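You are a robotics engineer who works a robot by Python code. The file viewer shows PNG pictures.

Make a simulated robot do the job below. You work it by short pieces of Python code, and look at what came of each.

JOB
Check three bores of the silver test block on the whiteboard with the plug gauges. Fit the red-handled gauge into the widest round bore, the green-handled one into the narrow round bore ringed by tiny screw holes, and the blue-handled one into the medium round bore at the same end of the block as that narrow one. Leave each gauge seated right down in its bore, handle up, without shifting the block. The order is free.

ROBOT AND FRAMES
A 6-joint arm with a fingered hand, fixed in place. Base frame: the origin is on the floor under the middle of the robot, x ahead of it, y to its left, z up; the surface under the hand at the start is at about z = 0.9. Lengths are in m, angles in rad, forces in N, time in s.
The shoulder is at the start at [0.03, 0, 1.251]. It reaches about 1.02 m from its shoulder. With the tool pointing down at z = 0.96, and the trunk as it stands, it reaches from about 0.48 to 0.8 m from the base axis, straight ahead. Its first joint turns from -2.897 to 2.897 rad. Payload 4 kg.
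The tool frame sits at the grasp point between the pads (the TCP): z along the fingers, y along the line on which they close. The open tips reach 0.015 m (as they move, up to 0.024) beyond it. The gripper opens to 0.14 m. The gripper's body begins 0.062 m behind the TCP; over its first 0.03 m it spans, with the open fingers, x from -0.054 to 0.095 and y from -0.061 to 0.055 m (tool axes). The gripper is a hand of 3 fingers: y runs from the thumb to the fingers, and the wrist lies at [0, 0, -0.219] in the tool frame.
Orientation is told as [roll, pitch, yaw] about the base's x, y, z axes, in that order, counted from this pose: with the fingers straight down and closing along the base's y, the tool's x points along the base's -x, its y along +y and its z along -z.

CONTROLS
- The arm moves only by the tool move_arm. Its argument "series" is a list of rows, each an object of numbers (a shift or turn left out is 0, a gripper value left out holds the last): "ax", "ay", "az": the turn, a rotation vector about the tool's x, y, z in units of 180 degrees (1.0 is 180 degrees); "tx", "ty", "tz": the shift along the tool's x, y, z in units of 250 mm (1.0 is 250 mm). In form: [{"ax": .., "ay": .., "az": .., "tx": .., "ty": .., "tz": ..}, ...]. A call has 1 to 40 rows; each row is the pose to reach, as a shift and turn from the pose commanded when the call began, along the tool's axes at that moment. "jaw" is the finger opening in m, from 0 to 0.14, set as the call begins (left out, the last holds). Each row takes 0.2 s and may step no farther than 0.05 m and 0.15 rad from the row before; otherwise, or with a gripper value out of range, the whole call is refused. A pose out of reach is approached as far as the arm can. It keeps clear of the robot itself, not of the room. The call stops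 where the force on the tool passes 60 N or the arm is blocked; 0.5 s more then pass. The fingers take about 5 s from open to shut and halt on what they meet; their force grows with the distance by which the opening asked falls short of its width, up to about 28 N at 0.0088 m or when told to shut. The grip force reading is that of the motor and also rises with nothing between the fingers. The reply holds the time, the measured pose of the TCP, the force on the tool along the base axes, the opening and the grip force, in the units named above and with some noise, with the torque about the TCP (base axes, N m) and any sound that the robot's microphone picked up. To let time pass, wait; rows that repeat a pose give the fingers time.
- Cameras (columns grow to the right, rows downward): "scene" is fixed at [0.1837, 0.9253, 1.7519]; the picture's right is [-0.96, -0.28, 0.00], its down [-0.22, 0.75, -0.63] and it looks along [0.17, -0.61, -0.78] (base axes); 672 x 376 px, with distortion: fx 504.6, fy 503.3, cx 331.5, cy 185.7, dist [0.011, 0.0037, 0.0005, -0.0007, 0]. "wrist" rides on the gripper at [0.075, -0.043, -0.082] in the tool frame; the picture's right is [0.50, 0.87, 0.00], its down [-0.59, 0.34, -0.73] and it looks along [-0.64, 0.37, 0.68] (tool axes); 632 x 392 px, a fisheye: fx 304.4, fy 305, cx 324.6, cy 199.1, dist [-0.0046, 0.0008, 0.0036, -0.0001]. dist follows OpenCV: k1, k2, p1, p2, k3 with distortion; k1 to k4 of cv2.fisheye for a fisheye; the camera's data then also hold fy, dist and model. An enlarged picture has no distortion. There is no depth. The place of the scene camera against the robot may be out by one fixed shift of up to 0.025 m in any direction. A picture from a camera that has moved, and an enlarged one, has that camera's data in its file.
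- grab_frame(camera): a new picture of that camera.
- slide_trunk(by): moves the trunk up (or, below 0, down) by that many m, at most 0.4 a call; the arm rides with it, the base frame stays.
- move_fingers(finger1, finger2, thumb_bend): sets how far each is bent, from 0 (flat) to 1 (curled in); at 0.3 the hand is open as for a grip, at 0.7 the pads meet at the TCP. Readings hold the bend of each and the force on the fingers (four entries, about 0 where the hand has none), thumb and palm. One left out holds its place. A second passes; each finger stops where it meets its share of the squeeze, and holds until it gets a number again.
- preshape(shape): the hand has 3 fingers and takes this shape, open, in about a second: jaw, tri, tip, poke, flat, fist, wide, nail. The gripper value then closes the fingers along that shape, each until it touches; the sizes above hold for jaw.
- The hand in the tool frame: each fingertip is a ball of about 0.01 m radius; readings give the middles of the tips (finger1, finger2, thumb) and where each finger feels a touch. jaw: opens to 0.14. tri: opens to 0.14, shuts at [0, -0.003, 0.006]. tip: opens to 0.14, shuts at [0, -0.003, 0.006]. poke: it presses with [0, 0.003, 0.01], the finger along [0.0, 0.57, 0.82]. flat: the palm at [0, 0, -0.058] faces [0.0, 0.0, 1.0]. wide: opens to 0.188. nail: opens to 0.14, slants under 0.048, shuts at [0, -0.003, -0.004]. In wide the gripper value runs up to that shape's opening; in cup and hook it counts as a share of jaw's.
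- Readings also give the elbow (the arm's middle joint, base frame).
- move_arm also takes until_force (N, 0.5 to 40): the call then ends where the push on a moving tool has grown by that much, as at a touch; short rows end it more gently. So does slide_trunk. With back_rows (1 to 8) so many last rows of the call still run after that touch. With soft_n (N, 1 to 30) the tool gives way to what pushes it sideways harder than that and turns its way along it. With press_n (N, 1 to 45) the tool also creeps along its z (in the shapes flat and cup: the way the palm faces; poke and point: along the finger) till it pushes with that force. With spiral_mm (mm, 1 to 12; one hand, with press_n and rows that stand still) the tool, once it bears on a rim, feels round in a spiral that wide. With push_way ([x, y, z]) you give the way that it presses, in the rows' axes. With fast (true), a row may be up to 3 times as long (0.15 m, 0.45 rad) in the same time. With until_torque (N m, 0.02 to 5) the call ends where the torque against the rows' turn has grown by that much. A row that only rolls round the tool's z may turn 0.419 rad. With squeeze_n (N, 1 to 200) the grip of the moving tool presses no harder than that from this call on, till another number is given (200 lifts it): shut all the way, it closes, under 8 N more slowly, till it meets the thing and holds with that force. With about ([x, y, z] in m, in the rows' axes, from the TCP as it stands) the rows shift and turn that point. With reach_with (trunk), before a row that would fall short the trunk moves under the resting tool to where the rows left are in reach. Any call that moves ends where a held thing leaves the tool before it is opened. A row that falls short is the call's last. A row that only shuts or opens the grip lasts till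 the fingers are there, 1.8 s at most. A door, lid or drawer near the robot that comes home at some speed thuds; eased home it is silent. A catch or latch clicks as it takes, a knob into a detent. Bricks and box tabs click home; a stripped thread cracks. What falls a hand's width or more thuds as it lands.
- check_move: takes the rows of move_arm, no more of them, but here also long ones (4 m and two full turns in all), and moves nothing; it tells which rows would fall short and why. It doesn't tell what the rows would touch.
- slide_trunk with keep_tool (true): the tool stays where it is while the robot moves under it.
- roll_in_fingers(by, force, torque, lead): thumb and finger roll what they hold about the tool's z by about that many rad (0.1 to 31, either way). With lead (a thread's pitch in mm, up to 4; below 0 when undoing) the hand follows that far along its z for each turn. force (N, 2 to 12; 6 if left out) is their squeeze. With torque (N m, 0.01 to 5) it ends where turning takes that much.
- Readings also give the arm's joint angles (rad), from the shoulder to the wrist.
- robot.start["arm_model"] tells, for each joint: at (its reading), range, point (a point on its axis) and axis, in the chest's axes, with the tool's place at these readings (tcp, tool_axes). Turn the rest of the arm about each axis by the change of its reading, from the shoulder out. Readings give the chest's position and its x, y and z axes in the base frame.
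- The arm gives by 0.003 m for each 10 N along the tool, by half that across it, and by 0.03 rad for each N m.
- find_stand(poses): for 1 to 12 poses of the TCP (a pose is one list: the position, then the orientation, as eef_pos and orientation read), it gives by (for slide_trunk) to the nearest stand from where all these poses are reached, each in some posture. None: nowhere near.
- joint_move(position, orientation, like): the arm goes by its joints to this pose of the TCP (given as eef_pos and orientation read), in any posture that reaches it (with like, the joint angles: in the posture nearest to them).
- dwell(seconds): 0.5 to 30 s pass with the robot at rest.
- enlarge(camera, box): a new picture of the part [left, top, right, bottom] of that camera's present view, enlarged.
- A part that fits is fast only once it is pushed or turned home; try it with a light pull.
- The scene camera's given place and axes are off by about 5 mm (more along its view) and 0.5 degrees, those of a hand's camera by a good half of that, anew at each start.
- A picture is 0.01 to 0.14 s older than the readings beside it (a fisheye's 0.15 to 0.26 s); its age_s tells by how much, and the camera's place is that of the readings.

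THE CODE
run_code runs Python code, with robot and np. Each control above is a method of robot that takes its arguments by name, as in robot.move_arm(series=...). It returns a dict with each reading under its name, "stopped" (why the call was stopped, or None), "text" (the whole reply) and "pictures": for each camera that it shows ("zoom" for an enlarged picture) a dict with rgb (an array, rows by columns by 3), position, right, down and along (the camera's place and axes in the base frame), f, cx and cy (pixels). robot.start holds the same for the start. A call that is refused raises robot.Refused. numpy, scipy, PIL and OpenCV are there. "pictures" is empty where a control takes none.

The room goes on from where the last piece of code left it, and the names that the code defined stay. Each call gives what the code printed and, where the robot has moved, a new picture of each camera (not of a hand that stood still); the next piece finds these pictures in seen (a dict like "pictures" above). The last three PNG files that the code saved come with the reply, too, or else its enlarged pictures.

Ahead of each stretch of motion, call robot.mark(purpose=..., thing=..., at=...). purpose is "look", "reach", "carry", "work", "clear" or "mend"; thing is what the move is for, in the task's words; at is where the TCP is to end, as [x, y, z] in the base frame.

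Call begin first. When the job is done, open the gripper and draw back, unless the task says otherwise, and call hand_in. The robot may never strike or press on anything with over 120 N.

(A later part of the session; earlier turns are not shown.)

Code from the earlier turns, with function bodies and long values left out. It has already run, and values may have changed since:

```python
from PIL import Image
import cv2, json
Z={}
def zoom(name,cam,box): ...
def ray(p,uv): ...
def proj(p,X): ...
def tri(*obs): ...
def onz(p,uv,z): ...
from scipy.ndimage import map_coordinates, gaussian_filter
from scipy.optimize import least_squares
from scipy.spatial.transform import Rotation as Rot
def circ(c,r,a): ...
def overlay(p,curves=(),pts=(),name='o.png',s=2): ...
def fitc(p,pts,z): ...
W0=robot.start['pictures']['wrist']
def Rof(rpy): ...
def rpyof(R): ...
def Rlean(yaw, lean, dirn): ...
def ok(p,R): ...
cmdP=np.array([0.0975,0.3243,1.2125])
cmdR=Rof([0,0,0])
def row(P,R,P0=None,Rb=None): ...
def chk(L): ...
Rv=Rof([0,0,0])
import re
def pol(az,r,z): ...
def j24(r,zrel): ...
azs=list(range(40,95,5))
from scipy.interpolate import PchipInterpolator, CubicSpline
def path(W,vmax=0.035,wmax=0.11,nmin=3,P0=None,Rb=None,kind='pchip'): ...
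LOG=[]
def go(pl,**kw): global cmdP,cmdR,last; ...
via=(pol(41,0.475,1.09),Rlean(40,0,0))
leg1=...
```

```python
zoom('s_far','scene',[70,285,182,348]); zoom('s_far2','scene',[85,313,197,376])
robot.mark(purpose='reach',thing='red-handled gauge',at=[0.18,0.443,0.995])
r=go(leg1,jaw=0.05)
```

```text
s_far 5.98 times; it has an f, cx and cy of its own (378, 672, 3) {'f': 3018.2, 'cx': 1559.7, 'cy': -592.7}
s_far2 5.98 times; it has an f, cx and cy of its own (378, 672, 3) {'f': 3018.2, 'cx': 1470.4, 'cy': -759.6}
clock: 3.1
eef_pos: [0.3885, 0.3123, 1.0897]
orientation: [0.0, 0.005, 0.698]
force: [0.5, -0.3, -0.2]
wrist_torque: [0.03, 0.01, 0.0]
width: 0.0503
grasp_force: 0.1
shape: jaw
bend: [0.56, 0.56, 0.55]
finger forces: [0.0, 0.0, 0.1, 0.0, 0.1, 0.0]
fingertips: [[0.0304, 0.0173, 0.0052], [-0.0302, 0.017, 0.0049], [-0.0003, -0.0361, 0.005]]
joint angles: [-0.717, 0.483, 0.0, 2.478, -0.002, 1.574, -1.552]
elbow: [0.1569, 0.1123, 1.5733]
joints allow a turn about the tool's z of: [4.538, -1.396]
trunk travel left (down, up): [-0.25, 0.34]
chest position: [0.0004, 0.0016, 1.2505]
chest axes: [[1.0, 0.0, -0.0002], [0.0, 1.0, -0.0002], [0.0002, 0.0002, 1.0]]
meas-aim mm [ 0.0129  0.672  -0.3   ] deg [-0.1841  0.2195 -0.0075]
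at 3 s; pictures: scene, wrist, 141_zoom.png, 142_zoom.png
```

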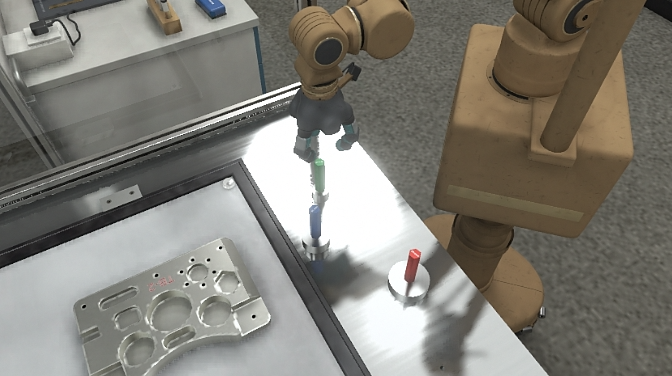

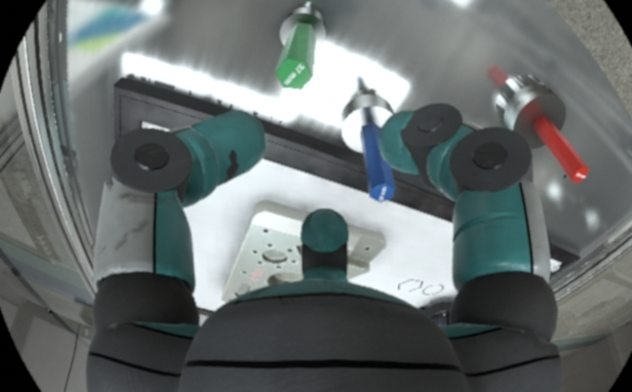

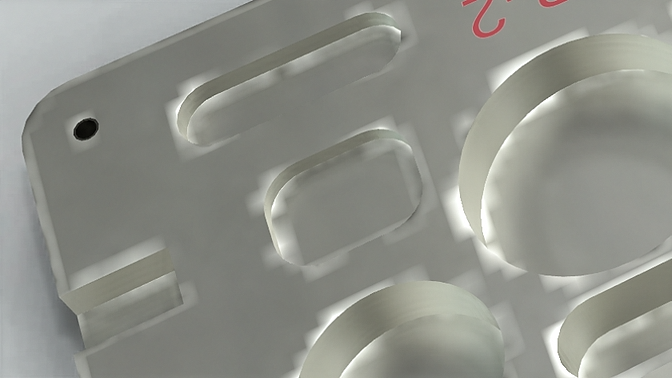

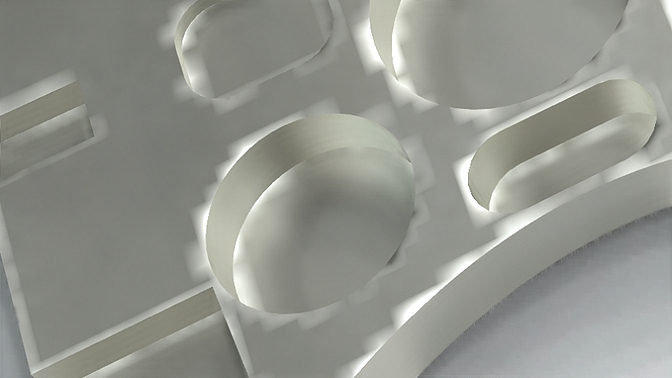

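```python
W1=seen['wrist'];S1=seen['scene']
for lean in (0,6,9,11,12,13,14,15):
    print(lean,[chk([([0.557,0.629,z],Rlean(20,lean,50))])[:130] for z in(1.06,1.01)])
zoom('w1g','wrist',[255,0,345,95])
zoom('w1b','wrist',[315,85,435,205])
zoom('w1r','wrist',[485,70,600,190])
```

```text
0 ['would fall short: row 1 (row 1: joint 2 at its end (1 is at the shoulder); short by 0.023 m and 0.017 rad; no clear posture reache', 'would fall short: row 1 (row 1: joint 2 at its end (1 is at the shoulder); short by 0.028 m and 0.017 rad; no clear posture reache']
6 ['every row is in reach', 'would fall short: row 1 (row 1: joint 2 at its end (1 is at the shoulder); short by 0.005 m and 0.0 rad; the last pose is in reach']
9 ['every row is in reach', 'every row is in reach']
11 ['every row is in reach', 'every row is in reach']
12 ['every row is in reach', 'every row is in reach']
13 ['every row is in reach', 'every row is in reach']
14 ['every row is in reach', 'every row is in reach']
15 ['every row is in reach', 'every row is in reach']
w1g 4.86 times; it has an f, cx and cy of its own (632, 632, 3) {'f': 1479.7, 'cx': 460.6, 'cy': 1158.7}
w1b 4.80 times; it has an f, cx and cy of its own (632, 632, 3) {'f': 1459.9, 'cx': 48.1, 'cy': 602.1}
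w1r 2.52 times; it has an f, cx and cy of its own (632, 632, 3) {'f': 765.9, 'cx': -446.4, 'cy': 580.7}
at 3 s; pictures: scene, wrist, 161_zoom.png, 162_zoom.png, 163_zoom.png
```

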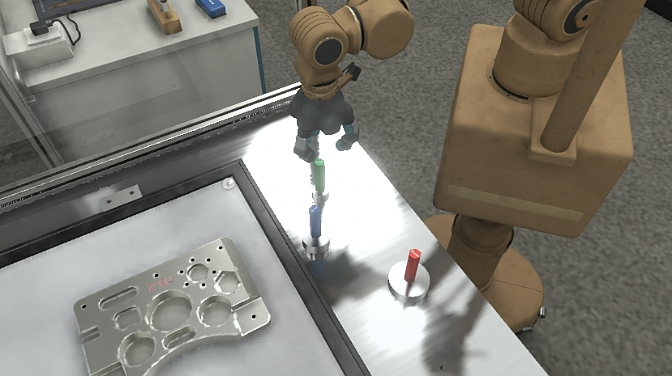

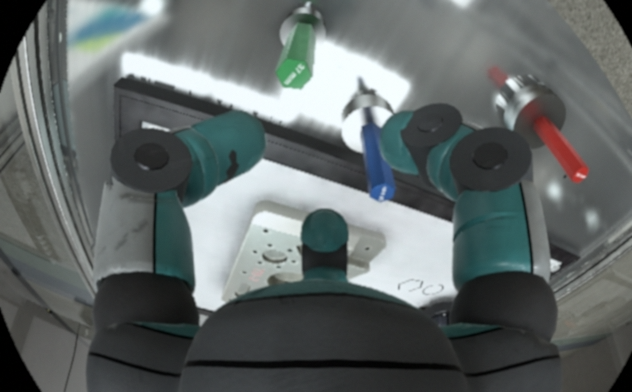

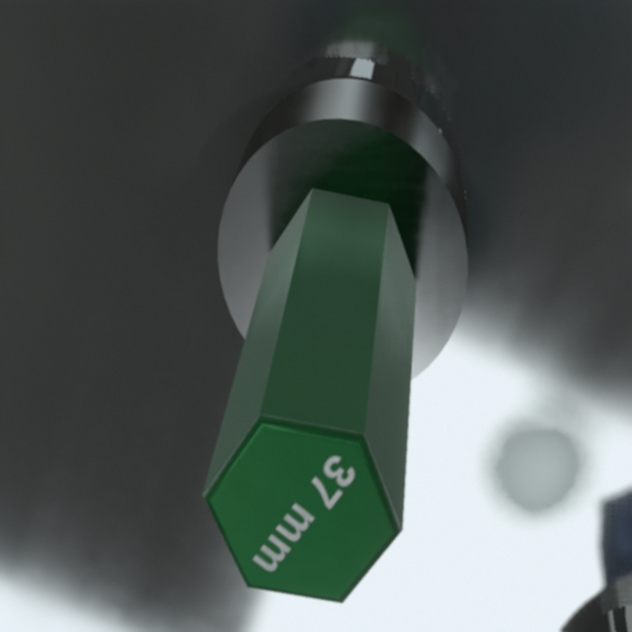

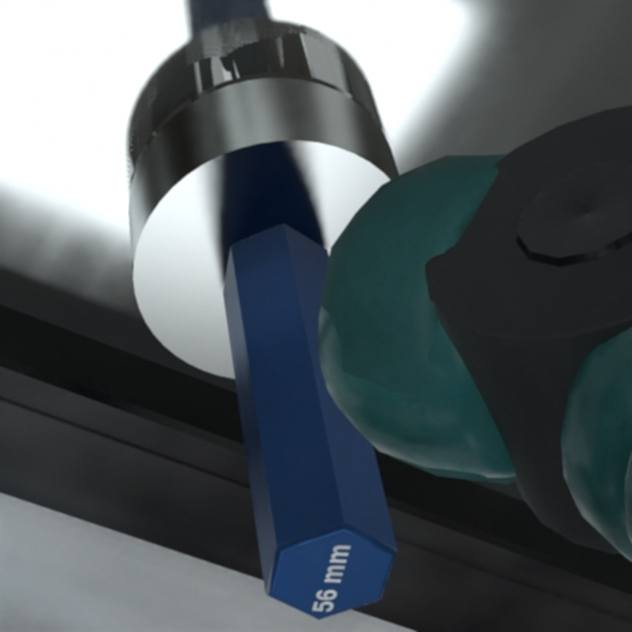

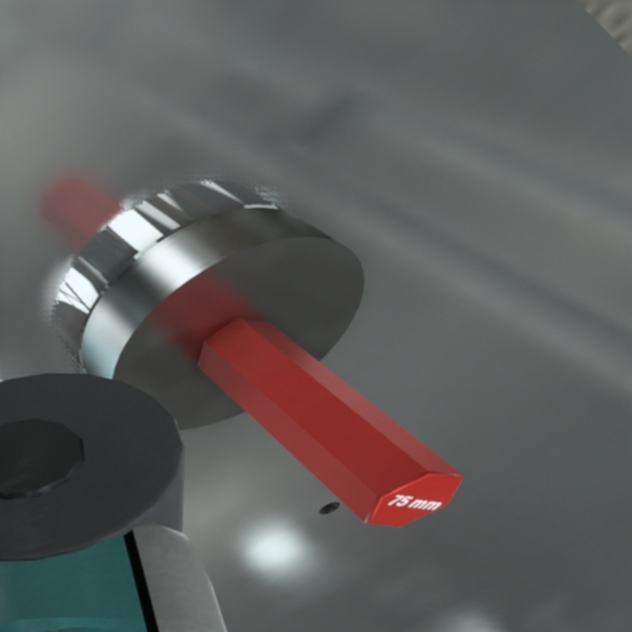

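```python
zoom('w1blk','wrist',[220,190,390,310])
zoom('s1hand','scene',[270,90,395,165])
zoom('w1f','wrist',[180,70,470,300])
```

```text
w1blk 3.43 times; it has an f, cx and cy of its own (632, 632, 3) {'f': 1045.5, 'cx': 392.7, 'cy': 124.3}
s1hand 5.02 times; it has an f, cx and cy of its own (378, 672, 3) {'f': 2534.2, 'cx': 330.8, 'cy': 481.6}
w1f 1.87 times; it has an f, cx and cy of its own (632, 632, 3) {'f': 569.9, 'cx': 314.8, 'cy': 349.5}
at 3 s; pictures: 165_zoom.png, 166_zoom.png, 167_zoom.png
```

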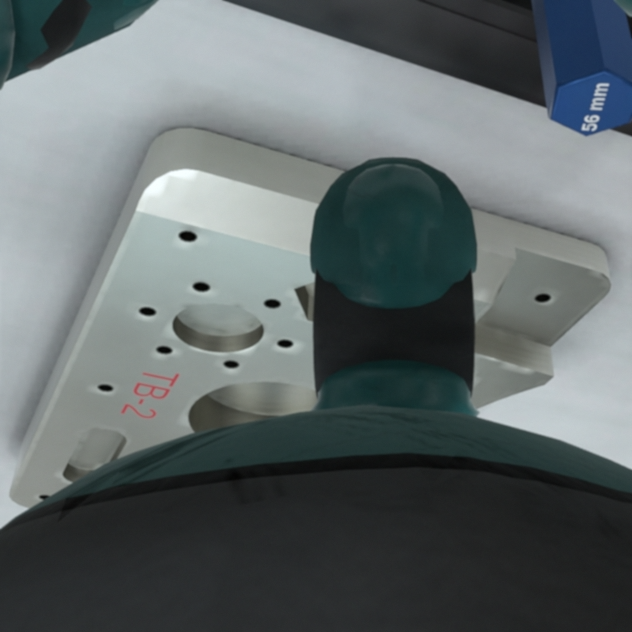

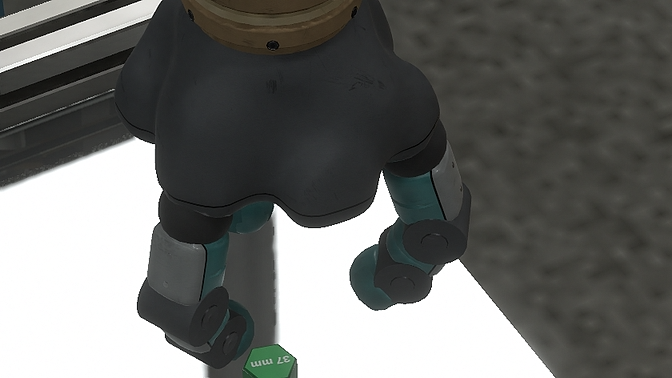

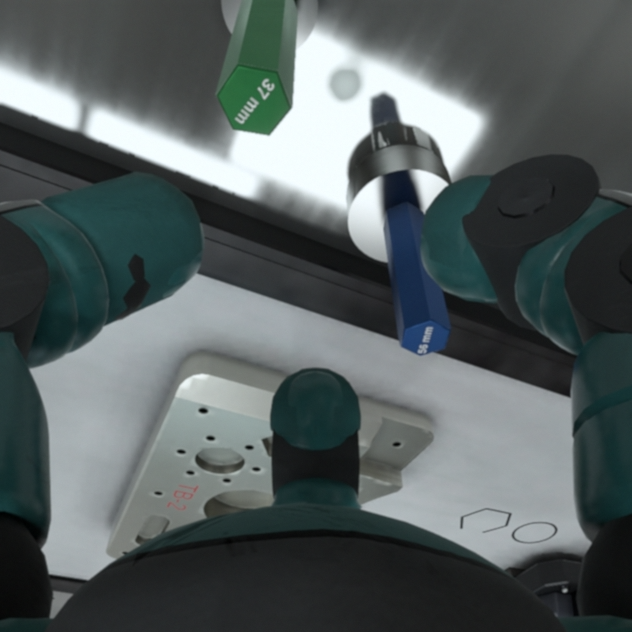

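```python
def camR(p):
    M=np.stack([p['right'],p['down'],p['along']],1); U,_,V=np.linalg.svd(M); return U@V
for p,P,R in((W0,np.array([0.0975,0.3243,1.2125]),Rv),(W1,cmdP,cmdR)):
    print(R.T@(p['position']-P),'\n',(R.T@camR(p)).T)
def blob(p,uv,rad):
    g=p['rgb'].astype(float).mean(2); u,v=uv
    for it in range(3):
        yy,xx=np.mgrid[0:g.shape[0],0:g.shape[1]]; m=np.hypot(xx-u,yy-v)<rad
        lo=np.percentile(g[m],3); hi=np.percentile(g[m],70); t=(lo+hi)/2
        w=np.clip((t-g)/(0.4*(hi-lo))+0.5,0,1)*m
        u=(w*xx).sum()/w.sum(); v=(w*yy).sum()/w.sum()
    return np.array([u,v])
HO=[]  # (view, hole name, uv)
def addholes(n,d,rad):
    for k,uv in d.items(): HO.append((n,k,blob(Z[n],uv,rad)))
addholes('s_small',dict(hc=(405,18),h1=(363,181.5),h2=(324,101),h3=(218,100.5),h4=(144,180),h5=(180,264),h6=(291,267)),18)
addholes('s_med',dict(hs=(471,219),h5=(72,25),h6=(171,28)),18)
addholes('s_big',dict(h5=(399,26),h6=(498,28)),18)
addholes('s_far',dict(hf=(86,128)),18)
addholes('wblk',dict(hc=(128,305.5),hs=(439.5,230.5),h1=(232.5,324.5),h2=(175.5,333),h3=(164.5,363.5)),9)
addholes('w1blk',dict(hc=(187,236),hs=(543,298),h1=(272,303),h2=(201,287),h3=(147,311),h4=(164,350),h5=(231,364),h6=(285,343)),12)
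for k in ['hc','hs','h1','h2','h3']:
    print(k,tri(*[(Z[n],uv) for n,kk,uv in HO if kk==k and n[0]=='w']))
print(tri((Z['wr'],(357,523.5)),(Z['w1r'],(414,501))),tri((Z['wbg'],(469,484)),(Z['w1b'],(332,572))),tri((Z['wbg'],(144,424)),(Z['w1g'],(303,513))))
```

```text
[ 0.0745 -0.0435 -0.081 ] 
 [[ 0.5012  0.8653 -0.    ]
 [-0.5873  0.3402 -0.7344]
 [-0.6355  0.3681  0.6787]]
[ 0.0736 -0.0436 -0.082 ] 
 [[ 0.5007  0.8656 -0.0022]
 [-0.5917  0.3404 -0.7308]
 [-0.6318  0.3672  0.6826]]
hc (array([0.5356, 0.4951, 0.9395]), [array([0.0001, 0.0001, 0.0002]), array([-0.0001, -0.0001, -0.0002])])
hs (array([0.427 , 0.601 , 0.9252]), [array([0.0001, 0.0001, 0.0002]), array([-0.0001, -0.0001, -0.0002])])
h1 (array([0.5251, 0.546 , 0.9397]), [array([0.0001, 0.0001, 0.0002]), array([-0.0001, -0.0001, -0.0002])])
h2 (array([0.5462, 0.5259, 0.9396]), [array([0.0001, 0.0001, 0.0002]), array([-0.0001, -0.0001, -0.0002])])
h3 (array([0.5745, 0.534 , 0.9395]), [array([0.0001, 0.0001, 0.0003]), array([-0.0001, -0.0001, -0.0003])])
(array([0.1795, 0.4488, 1.0079]), [array([-0., -0., -0.]), array([0., 0., 0.])]) (array([0.3744, 0.406 , 1.0072]), [array([-0., -0., -0.]), array([0., 0., 0.])]) (array([0.4008, 0.2925, 1.0067]), [array([-0.0001, -0.0003, -0.0001]), array([0.0001, 0.0003, 0.0001])])
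at 3 s; pictures: none, as the robot has not moved
```

```python
from matplotlib.path import Path as MP
```

```text
Traceback (most recent call last):
  File "code18", line 2, in <module>
    from matplotlib.path import Path as MP
ModuleNotFoundError: No module named 'matplotlib'
at 3 s; pictures: none, as the robot has not moved
```

```python
PR={}   # parameters
SG={}   # priors (mean, sigma)
def par(k,v,s=None):
    PR[k]=np.atleast_1d(np.array(v,float))
    if s is not None: SG[k]=(PR[k].copy(),np.ones(len(PR[k]))*np.array(s))
par('scene',np.zeros(6),[.012]*3+[.009]*3); par('wrist',np.zeros(6),[.003]*3+[.005]*3)
STOP={}  # view -> stop name
def stop(name,*views):
    if name not in PR: par(name,np.zeros(6),[.00015]*3+[.0004]*3)
    for v in views: STOP[v]=name
stop('p0','wr','wbg','wblk'); stop('p1','w1g','w1b','w1r','w1blk','w1f')
def cam(n,P=None):
    P=PR if P is None else P; p=Z[n]
    if '_R' not in p: p['_R']=camR(p)
    R=p['_R']
    c=P['wrist']+P[STOP[n]] if n[0]=='w' else P['scene']
    R2=R@Rot.from_rotvec(c[3:]).as_matrix()
    q=dict(p); q.update(position=p['position']+R@c[:3],right=R2[:,0],down=R2[:,1],along=R2[:,2]); return q
par('zt',0.899); par('hp',0.024); par('H',0.108); par('hexR',0.0105); par('zb',0.94)
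for g,xy,yaw,r in(('red',(0.1795,0.4488),-28.7,0.0375),('blue',(0.3744,0.406),7.5,0.028),('green',(0.4008,0.2925),30,0.0185)):
    par(g+'0',[*xy,np.radians(yaw)]); par('r_'+g,r)
def gpose(key,P):
    v=P[key]
    if len(v)==3: return np.array([v[0],v[1],P['zt'][0]]),Rot.from_rotvec([0,0,v[2]]).as_matrix()
    return v[:3],Rot.from_rotvec([v[3],v[4],0]).as_matrix()@Rot.from_rotvec([0,0,v[5]]).as_matrix()
# local point = A @ [r, hexR, hp, H]
def gpts(key,g,A,P):
    o,R=gpose(key,P); return o+(A@np.array([P['r_'+g][0],P['hexR'][0],P['hp'][0],P['H'][0]]))@R.T
def Acyl(a,t):
    a,t=np.broadcast_arrays(np.atleast_1d(a),np.atleast_1d(t)); A=np.zeros((len(a),3,4)); A[:,0,0]=np.cos(a);A[:,1,0]=np.sin(a);A[:,2,2]=t; return A
def Ahex(k,s,t):
    k,s,t=np.broadcast_arrays(np.atleast_1d(k),np.atleast_1d(s),np.atleast_1d(t)); A=np.zeros((len(s),3,4)); a=k*np.pi/3;b=a+np.pi/3
    A[:,0,1]=(1-s)*np.cos(a)+s*np.cos(b);A[:,1,1]=(1-s)*np.sin(a)+s*np.sin(b);A[:,2,2]=1-t;A[:,2,3]=t; return A
def inhull(pts,uv,m):
    h=cv2.convexHull(pts.astype(np.float32)); return np.array([cv2.pointPolygonTest(h,(float(a),float(b)),True)>-m for a,b in uv])
MASK={}
def search(n,uv,nr,w,thr=2.5):
    p=Z[n]
    if '_g' not in p: p['_g']=gaussian_filter(p['rgb'].astype(float),(0.8,0.8,0))
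    g=p['_g']; ts=np.arange(-w-1,w+1.01,0.25); tg=np.c_[-nr[:,1],nr[:,0]]
    prof=0
    for o in(-2,-1,0,1,2):
        Q=uv[:,None]+ts[None,:,None]*nr[:,None]+o*tg[:,None]
        prof=prof+np.stack([map_coordinates(g[...,c],[Q[...,1],Q[...,0]],order=1,mode='nearest') for c in range(3)],-1)/5
    d=np.linalg.norm(prof[:,4:]-prof[:,:-4],axis=-1)/1.732; t=ts[2:-2]
    i=np.argmax(d*np.exp(-0.5*(t/w)**2),1); ar=np.arange(len(i))
    good=(i>0)&(i<len(t)-1)&(d[ar,i]>thr)
    ww=np.clip(d-0.6*d[ar,i][:,None],0,None)*(np.abs(t[None]-t[i][:,None])<2.1)
    tt=(ww*t).sum(1)/(ww.sum(1)+1e-9)
    q=uv+tt[:,None]*nr
    good&=(q[:,0]>4)&(q[:,1]>4)&(q[:,0]<g.shape[1]-5)&(q[:,1]<g.shape[0]-5)
    for poly in MASK.get(n,[]): good&=~inhull(np.array(poly),uv,4)
    return q,good
def ghulls(c,key,g):
    return (proj(c,gpts(key,g,np.r_[Ahex(np.arange(6),0.,0.),Ahex(np.arange(6),0.,1.)],PR)),
            proj(c,gpts(key,g,np.r_[Acyl(np.arange(48)*np.pi/24,0.),Acyl(np.arange(48)*np.pi/24,1.)],PR)))
def gfeat(n,key,g,w,parts='tsrbc'):
    c=cam(n); o,R=gpose(key,PR); e=R.T@(c['position']-o); az=np.arctan2(e[1],e[0]); da=np.arccos(min(0.999,PR['r_'+g][0]/np.hypot(e[0],e[1])))
    L=[];eps=1e-3
    fv=[(e[0]*np.cos((k+.5)*np.pi/3)+e[1]*np.sin((k+.5)*np.pi/3))>PR['hexR'][0]*.866 for k in range(6)]
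    for k in range(6):
        s=np.linspace(.2,.8,5)
        if 't' in parts and not fv[k]: L.append((Ahex(k,s,1.),Ahex(k,s+eps,1.),False))
        if 't' in parts and fv[k]: L.append((Ahex(k,s,0.),Ahex(k,s+eps,0.),False))
        t=np.linspace(.05,.95,20)
        if 's' in parts and fv[k]!=fv[k-1]: L.append((Ahex(k,0.,t),Ahex(k,0.,t+eps),False))
    a=np.arange(72)*np.pi/36
    if 'r' in parts: L.append((Acyl(a,1.),Acyl(a+eps,1.),True))
    a=az+np.linspace(-da,da,24)
    if 'b' in parts: L.append((Acyl(a,0.),Acyl(a+eps,0.),True))
    t=np.linspace(.15,.85,5)
    if 'c' in parts:
        for sg in(-1,1): L.append((Acyl(az+sg*da,t),Acyl(az+sg*da,t+eps),True))
    hh=ghulls(c,key,g)[0]
    A=np.concatenate([l[0] for l in L]);B=np.concatenate([l[1] for l in L]);oc=np.concatenate([[l[2]]*len(l[0]) for l in L])
    uv=proj(c,gpts(key,g,A,PR));tg=proj(c,gpts(key,g,B,PR))-uv;tg/=np.linalg.norm(tg,axis=1)[:,None];nr=np.c_[tg[:,1],-tg[:,0]]
    q,good=search(n,uv,nr,w); good&=~(oc&inhull(hh,uv,5))
    A=A[good]; return (n,lambda P:gpts(key,g,A,P),q[good],nr[good])
par('b_big',[0.565,0.637,0.0378]);par('b_med',[0.489,0.615,0.0282]);par('b_small',[0.552,0.555,0.0187]);par('b_far',[0.60,0.72,0.028])
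par('d_big',0.02);par('d_med',0.02);par('d_small',0.01)
def bfeat(n,b,w,floor=False,occ=()):
    c=cam(n); a=np.arange(90)*np.pi/45
    def f(P,a): v=P['b_'+b]; return circ([v[0],v[1],P['zb'][0]-(P['d_'+b][0] if floor else 0)],v[2],a)
    uv=proj(c,f(PR,a));tg=proj(c,f(PR,a+1e-3))-uv;tg/=np.linalg.norm(tg,axis=1)[:,None];nr=np.c_[tg[:,1],-tg[:,0]]
    q,good=search(n,uv,nr,w)
    if floor: v=PR['b_'+b]; good&=inhull(proj(c,circ([v[0],v[1],PR['zb'][0]],v[2],a)),uv,-8)
    for key,g in occ:
        for h in ghulls(c,key,g): good&=~inhull(h,uv,6)
    a=a[good]; return (n,lambda P:f(P,a),q[good],nr[good])
for k in set(h[1] for h in HO):
    n,_,uv=[h for h in HO if h[1]==k][-1]; X=onz(Z[n],uv,0.925 if k=='hs' else 0.94); par(k,X if k=='hs' else X[:2])
def hpt(k,P): return P[k] if len(P[k])==3 else np.r_[P[k],P['zb']]
FE={}; PT=[]
def solve(keys,feats=None,holes=None,pts=(),sig=0.7,verbose=True):
    feats=list(FE.values()) if feats is None else feats; holes=HO if holes is None else holes
    sz=[len(PR[k]) for k in keys]; ix=np.r_[0,np.cumsum(sz)]
    vs=set([f[0] for f in feats]+[h[0] for h in holes]+[h[0] for h in pts])
    def un(x):
        P=dict(PR); P.update({k:x[ix[i]:ix[i+1]] for i,k in enumerate(keys)}); return P
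    def rob(r): return np.sign(r)*np.sqrt(np.log1p(r*r))
    def res(x):
        P=un(x); C={v:cam(v,P) for v in vs}; R=[]
        for n,f,q,nr in feats:
            if len(q): R.append(rob(((proj(C[n],f(P))-q)*nr).sum(1)/sig)*0.6)
        for n,k,uv in holes: R.append((proj(C[n],hpt(k,P))[0]-uv)/0.4)
        for n,f,uv in pts: R.append((proj(C[n],f(P))[0]-uv)/1.0)
        for k in keys:
            if k in SG: R.append((P[k]-SG[k][0])/SG[k][1])
        return np.concatenate(R)
    r=least_squares(res,np.concatenate([PR[k] for k in keys]),x_scale=0.001,method='lm',max_nfev=3000)
    PR.update({k:v.copy() for k,v in un(r.x).items()})
    sd=np.sqrt(np.diag(np.linalg.pinv(r.jac.T@r.jac)))
    if verbose:
        for i,k in enumerate(keys):
            if verbose is True or k in verbose: print(k,(PR[k]*1000).round(2),'+-',(sd[ix[i]:ix[i+1]]*1000).round(2))
    print('rms',np.sqrt(np.mean(r.fun**2)).round(3),len(r.fun))
def top(key): return lambda P:gpose(key,P)[0]+gpose(key,P)[1][:,2]*P['H'][0]
pts=[('sr',top('red0'),(377,70)),('wr',top('red0'),(357,523.5)),('w1r',top('red0'),(414,501)),('sb',top('blue0'),(327,55)),('wbg',top('blue0'),(469,484)),('w1b',top('blue0'),(332,572)),('sg',top('green0'),(331.5,81.5)),('wbg',top('green0'),(144,424)),('w1g',top('green0'),(303,513))]
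HK=sorted(set(h[1] for h in HO))
solve(['scene','wrist','p0','p1','red0','blue0','green0','H','zb']+HK,pts=pts)
```

```text
code19:113: RuntimeWarning: invalid value encountered in sqrt
  sd=np.sqrt(np.diag(np.linalg.pinv(r.jac.T@r.jac)))
scene [-4.01 -1.67  1.08  0.29 -5.02  2.1 ] +- [3.17 3.05 3.36 2.48 3.78 3.01]
wrist [ 0.52  1.56  1.72 -1.41 -0.85  1.17] +- [1.79 2.54 2.38 1.4  2.69 2.6 ]
p0 [-0.01  0.02 -0.01 -0.08  0.11 -0.02] +- [0.15 0.15 0.15 0.38 0.39 0.38]
p1 [ 0.01 -0.02  0.02  0.07 -0.12  0.03] +- [0.15 0.15 0.15 0.39 0.39 0.38]
red0 [ 181.41  450.08 -500.91] +- [1.14 1.13 0.  ]
blue0 [374.83 406.73 130.9 ] +- [1.26 1.23  nan]
green0 [400.47 293.82 523.6 ] +- [1.63 1.63 0.  ]
H [110.12] +- [3.02]
zb [942.38] +- [3.09]
h1 [524.5  545.72] +- [1.2  1.22]
h2 [545.32 525.61] +- [1.29 1.3 ]
h3 [573.44 533.6 ] +- [1.36 1.37]
h4 [581.67 561.8 ] +- [1.35 1.37]
h5 [560.67 582.02] +- [1.26 1.29]
h6 [532.1  574.69] +- [1.18 1.21]
hc [534.72 494.99] +- [1.32 1.32]
hf [712.11 669.89] +- [1.77 1.76]
hs [427.47 600.8  927.7 ] +- [0.88 0.91 3.12]
rms 0.269 94
at 3 s; pictures: none, as the robot has not moved
```

```python
MASK['w1b']=[[(318,320),(335,240),(395,175),(460,153),(632,100),(632,560),(420,470),(340,415)]]
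MASK['w1r']=[[(0,375),(110,375),(160,400),(186,450),(186,560),(0,560)]]
MASK['w1blk']=[[(308,250),(330,185),(395,155),(455,185),(480,250),(480,420),(310,420)],[(0,525),(150,440),(370,403),(632,450),(632,632),(0,632)]]
MASK['wblk']=[[(192,410),(215,365),(280,340),(345,365),(370,410),(370,445),(192,440)],[(0,465),(250,428),(430,450),(632,550),(632,632),(0,632)]]
MASK['sg']=[[(275,368),(330,368),(330,378),(275,378)]]
GV={'red':['sr','wr','w1r'],'blue':['sb','wbg','w1b'],'green':['sg','wbg','w1g']}
BV={'big':['s_big','s_far','w1blk'],'med':['s_med','s_big','wblk'],'small':['s_small','w1blk'],'far':['s_far2']}
PR['zt'][:]=0.90;PR['H'][:]=0.109;PR['hp'][:]=0.025
z=PR['zb'][0]
PR['b_big']=fitc(cam('s_big'),[(320,63),(400,90),(427,160),(380,260),(270,305),(185,272),(162,208),(215,103)],z)[0]
PR['b_med']=fitc(cam('s_med'),[(256,93),(320,120),(339,170),(300,245),(225,274),(158,243),(142,195),(180,121)],z)[0]
PR['b_small']=fitc(cam('s_small'),[(262,124),(310,144),(322,175),(295,226),(240,246),(192,222),(183,193),(210,143)],z)[0]
PR['b_far']=fitc(cam('s_far2'),[(335,114),(415,190),(288,313),(206,235),(250,143),(385,270)],z)[0]
for k,uv in(('big',('s_big',(335,99))),('med',('s_med',(266,128))),('small',('s_small',(267,139)))):
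    v=PR['b_'+k]; ds=np.arange(0.003,0.035,0.0005); PR['d_'+k][0]=ds[np.argmin([abs(np.linalg.norm(onz(cam(uv[0]),uv[1],z-d)[:2]-v[:2])-v[2]) for d in ds])]
ALL=['scene','wrist','p0','p1','red0','blue0','green0','H','zb','zt','hp','hexR','r_red','r_blue','r_green','b_big','b_med','b_small','b_far','d_big','d_med','d_small']+HK
for w in(10,5,3):
    for g,vs in GV.items():
        for n in vs: FE[n,g]=gfeat(n,g+'0',g,w)
    for b,vs in BV.items():
        for n in vs:
            FE[n,b]=bfeat(n,b,min(w,5))
            if b!='far' and n[0]=='s': FE[n,b,'f']=bfeat(n,b,min(w,5),True)
    solve(ALL,verbose=[k for k in ALL if k not in HK] if w==3 else False)
def show(ns,name='o.png',s=1.5):
    ims=[]
    for n in ns:
        F=[f for f in FE.values() if f[0]==n and len(f[2])]
        overlay(cam(n),[f[1](PR) for f in F],[f[2] for f in F],'/tmp/t.png',s); ims.append(np.array(Image.open('/tmp/t.png')))
    h=max(i.shape[0] for i in ims); Image.fromarray(np.hstack([np.pad(i,((0,h-i.shape[0]),(0,0),(0,0))) for i in ims])).save(name)
show(['wr','sr'],'o1.png');show(['w1g','w1b'],'o2.png');show(['s_big','s_small'],'o3.png')
```

```text
rms 0.418 2289
rms 0.38 2274
scene [-5.07 -1.63  1.07 -0.27 -4.25  1.04] +- [1.11 1.99 2.57 0.59 2.32 2.77]
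wrist [ 1.06  2.37  2.48 -0.22 -1.04  1.31] +- [1.64 2.35 2.2  0.52 2.61 2.44]
p0 [-0.01  0.03 -0.02 -0.17  0.43 -0.2 ] +- [0.15 0.15 0.15 0.34 0.34 0.32]
p1 [ 0.01 -0.02  0.02  0.17 -0.44  0.2 ] +- [0.15 0.15 0.15 0.34 0.34 0.32]
red0 [ 181.73  450.67 -486.1 ] +- [1.   0.79 8.6 ]
blue0 [375.   407.55 108.37] +- [ 1.18  0.9  12.36]
green0 [400.4  294.8  513.71] +- [ 1.57  1.14 11.23]
H [108.58] +- [0.26]
zb [942.02] +- [2.99]
zt [900.4] +- [3.01]
hp [24.03] +- [0.11]
hexR [11.] +- [0.03]
r_red [37.6] +- [0.08]
r_blue [28.12] +- [0.07]
r_green [18.54] +- [0.05]
b_big [567.21 636.21  37.59] +- [0.87 1.17 0.09]
b_med [491.51 614.78  28.03] +- [0.76 0.93 0.07]
b_small [552.84 555.55  18.47] +- [0.97 1.16 0.06]
b_far [586.18 711.29  28.04] +- [0.86 1.22 0.08]
d_big [22.99] +- [0.15]
d_med [22.95] +- [0.16]
d_small [7.83] +- [0.17]
rms 0.353 2267
at 3 s; pictures: o1.png, o2.png, t.png
```

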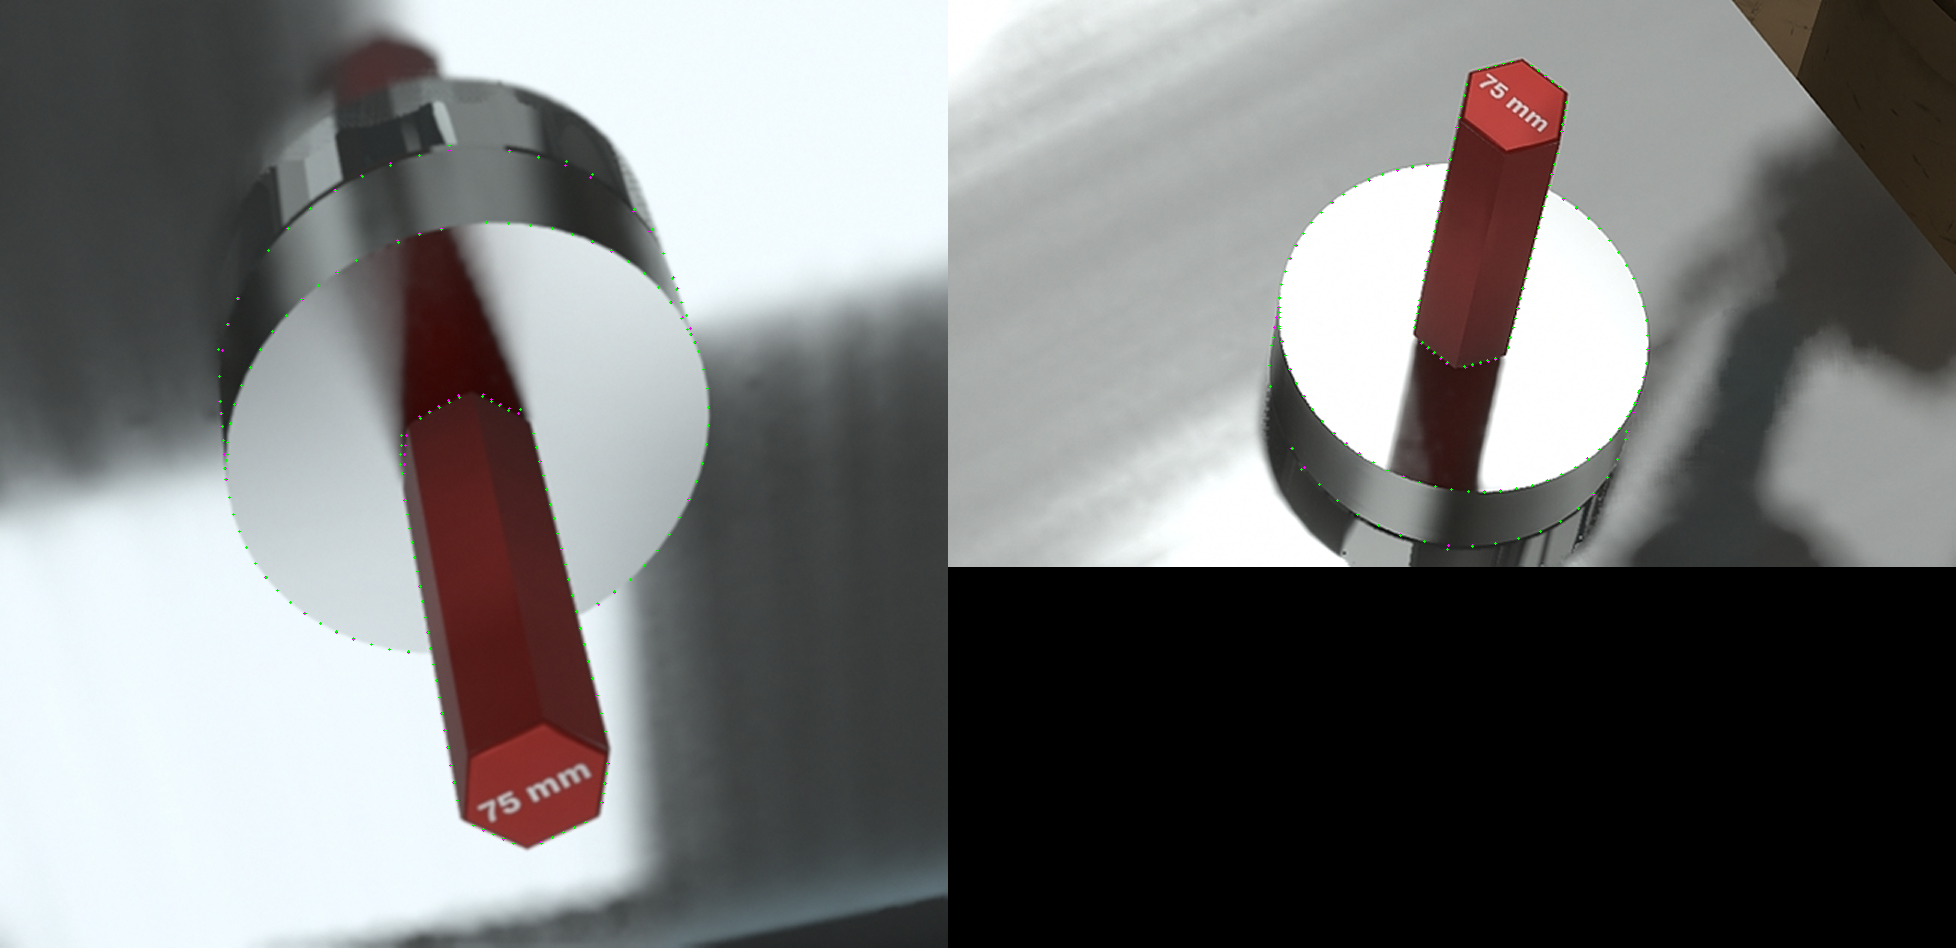

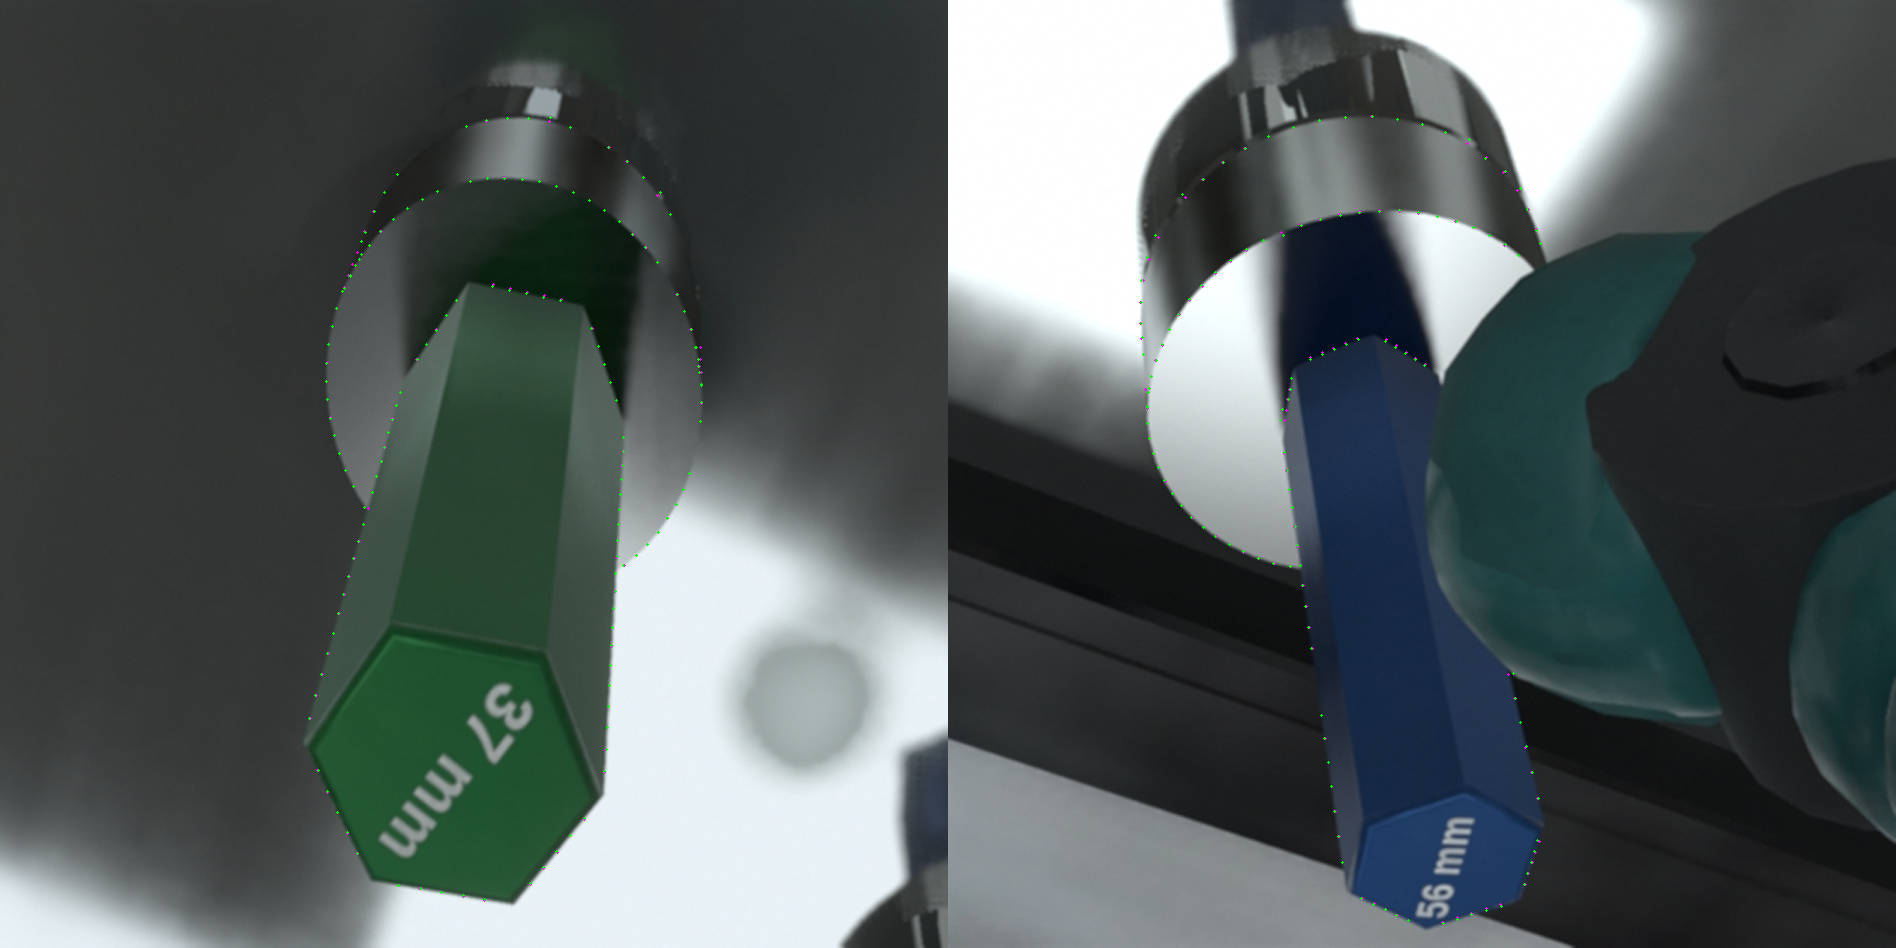

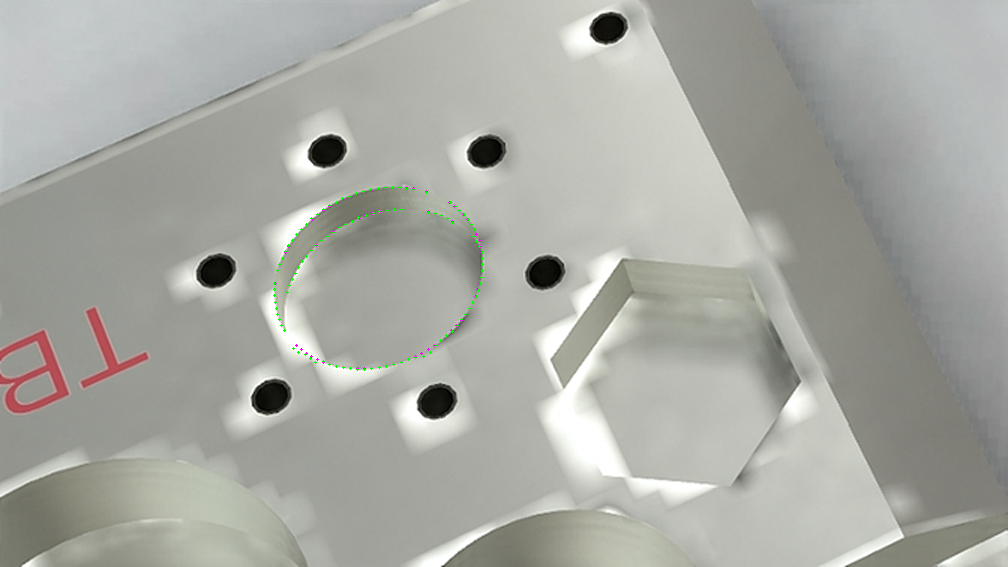

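```python
def overlay(p,curves=(),pts=(),name=None,s=2):
    im=cv2.resize(np.ascontiguousarray(p['rgb']).astype(np.uint8),None,fx=s,fy=s,interpolation=cv2.INTER_CUBIC)
    for C in curves:
        for q in proj(p,C): cv2.circle(im,(int(round((q[0]+.5)*s-.5)),int(round((q[1]+.5)*s-.5))),1,(255,0,255),-1)
    for Q in pts:
        for q in Q: cv2.circle(im,(int(round((q[0]+.5)*s-.5)),int(round((q[1]+.5)*s-.5))),1,(0,255,0),-1)
    if name: Image.fromarray(im).save(name)
    return im
def cat(ims,name):
    h=max(i.shape[0] for i in ims); Image.fromarray(np.hstack([np.pad(i,((0,h-i.shape[0]),(0,0),(0,0))) for i in ims])).save(name)
def show(ns,name='o.png',s=1):
    ims=[]
    for n in ns:
        F=[f for f in FE.values() if f[0]==n and len(f[2])]
        ims.append(overlay(cam(n),[f[1](PR) for f in F],[f[2] for f in F],None,s))
    cat(ims,name)
for dirn in(62.15,122.15):
    Rg=Rlean(dirn-30,12,dirn)
    gp=np.array([*PR['red0'][:2],0.984])-0.0055*Rg[:,2]
    hov=np.array([gp[0],gp[1],1.047])
    leg2=path([(pol(56,0.485,1.062),Rlean((40+dirn-30)/2,6,dirn)),(hov,Rg)])
    Rb_=Rlean(20,12,50)
    rest=[(gp,Rg),(gp+[0,0,0.04],Rg),([0.36,0.55,1.06],Rlean((dirn+50)/2-30,12,(dirn+50)/2)),([0.5665,0.635,1.045],Rb_),([0.5665,0.635,1.005],Rb_)]
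    print(dirn,gp,len(leg2),chk(leg2+rest))
```

```text
62.15 [0.1812 0.4497 0.9894] 10 every row is in reach
122.15 [0.1823 0.4497 0.9894] 11 every row is in reach
at 3 s; pictures: scene, wrist
```

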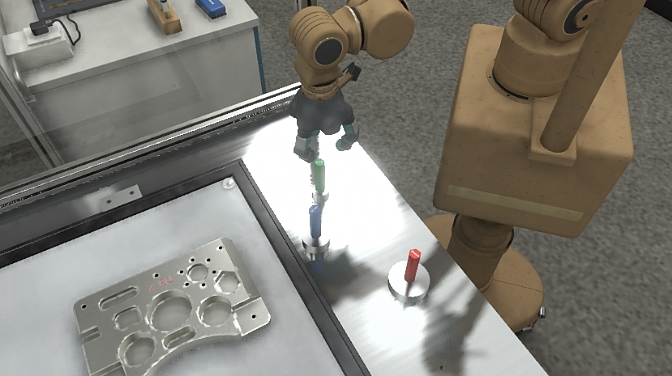

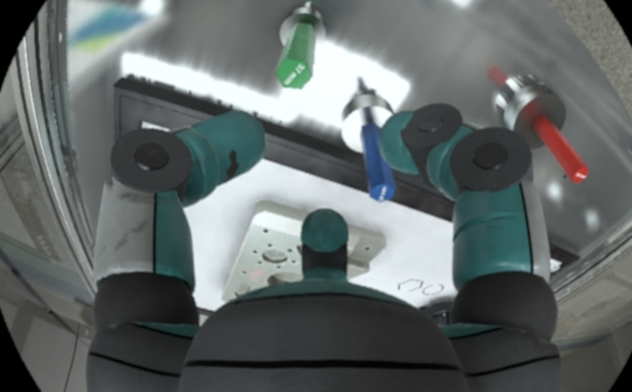

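```python
dirn=62.15; Rg=Rlean(dirn-30,12,dirn)
gp=np.array([*PR['red0'][:2],0.984])-0.0055*Rg[:,2]
hov=np.array([gp[0],gp[1],1.045])
leg2=path([(pol(56,0.485,1.062),Rlean(36,6,dirn)),(hov,Rg)])
robot.mark(purpose='reach',thing='red-handled gauge',at=[float(x) for x in gp])
r=go(leg2)
```

```text
clock: 5.5
eef_pos: [0.1796, 0.4508, 1.0453]
orientation: [0.106, -0.181, 0.552]
force: [-0.2, -0.4, 0.0]
wrist_torque: [0.0, 0.01, -0.01]
width: 0.0504
grasp_force: 0.0
shape: jaw
bend: [0.56, 0.56, 0.55]
finger forces: [0.0, 0.0, 0.0, 0.0, 0.1, 0.1]
fingertips: [[0.0304, 0.0173, 0.0052], [-0.0302, 0.017, 0.0049], [-0.0003, -0.0361, 0.005]]
joint angles: [-1.265, 0.538, 0.0, 2.704, -0.037, 1.363, -0.864]
elbow: [0.087, 0.178, 1.5641]
joints allow a turn about the tool's z of: [3.84, -2.094]
trunk travel left (down, up): [-0.25, 0.34]
chest position: [0.0002, 0.0017, 1.2505]
chest axes: [[1.0, 0.0, 0.0], [0.0, 1.0, -0.0002], [0.0, 0.0002, 1.0]]
meas-aim mm [-1.5933  1.1366  0.3   ] deg [0.0044 0.0057 0.0297]
at 6 s; pictures: scene, wrist
```

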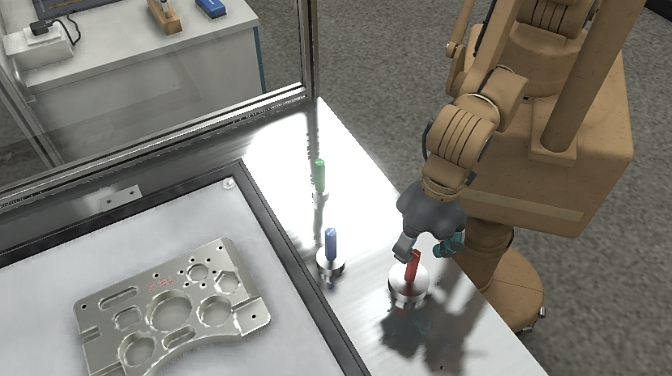

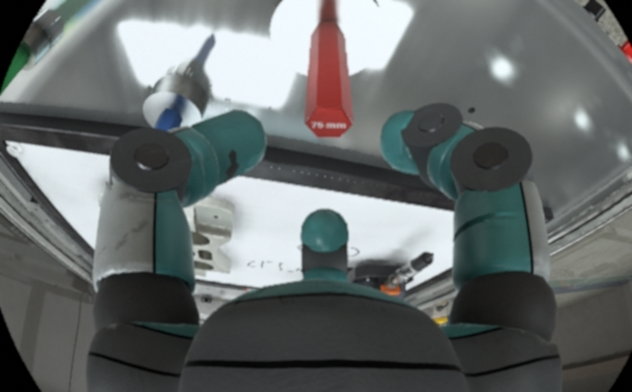

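```python
W2=seen['wrist'];S2=seen['scene']
for P,R in leg2:
    tips=np.array(last['fingertips'])@R.T+P
    print(P,'lowest tip',tips[:,2].min()-0.011,'nearest tip to blue',np.linalg.norm(tips[:,:2]-PR['blue0'][:2],axis=1).min())
zoom('s2b','scene',[276,221,388,284])
zoom('w2r','wrist',[255,0,405,145])
zoom('s2r','scene',[352,242,464,305])
print(cmdR.T@(W2['position']-cmdP))
```

```text
[0.3827 0.3204 1.0874] lowest tip 1.0709827717695883 nearest tip to blue 0.05829915845945872
[0.3703 0.3375 1.0822] lowest tip 1.0654843027327776 nearest tip to blue 0.038561757986552814
[0.3498 0.3617 1.0749] lowest tip 1.0576116651763763 nearest tip to blue 0.01804945344653958
[0.3266 0.3836 1.068 ] lowest tip 1.0502801710348868 nearest tip to blue 0.035290221004812716
[0.3007 0.4024 1.0619] lowest tip 1.0436621889590054 nearest tip to blue 0.06240058854411896
[0.2727 0.4181 1.0566] lowest tip 1.037871505033877 nearest tip to blue 0.08304329942322893
[0.2433 0.4314 1.0519] lowest tip 1.0328541444591102 nearest tip to blue 0.11093277803301774
[0.2127 0.442  1.0481] lowest tip 1.0286286108622071 nearest tip to blue 0.14187146196317701
[0.1918 0.4475 1.0459] lowest tip 1.026272393806373 nearest tip to blue 0.16330474343158718
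[0.1812 0.4497 1.045 ] lowest tip 1.0252383416996025 nearest tip to blue 0.1741556270478841
s2b 5.98 times; it has an f, cx and cy of its own (378, 672, 3) {'f': 3018.2, 'cx': 332.8, 'cy': -211.6}
w2r 3.40 times; it has an f, cx and cy of its own (632, 632, 3) {'f': 1035.6, 'cx': 292.5, 'cy': 817.3}
s2r 5.98 times; it has an f, cx and cy of its own (378, 672, 3) {'f': 3018.2, 'cx': -121.3, 'cy': -337.5}
[ 0.0743 -0.0431 -0.0815]
at 6 s; pictures: 173_zoom.png, 174_zoom.png, 175_zoom.png
```

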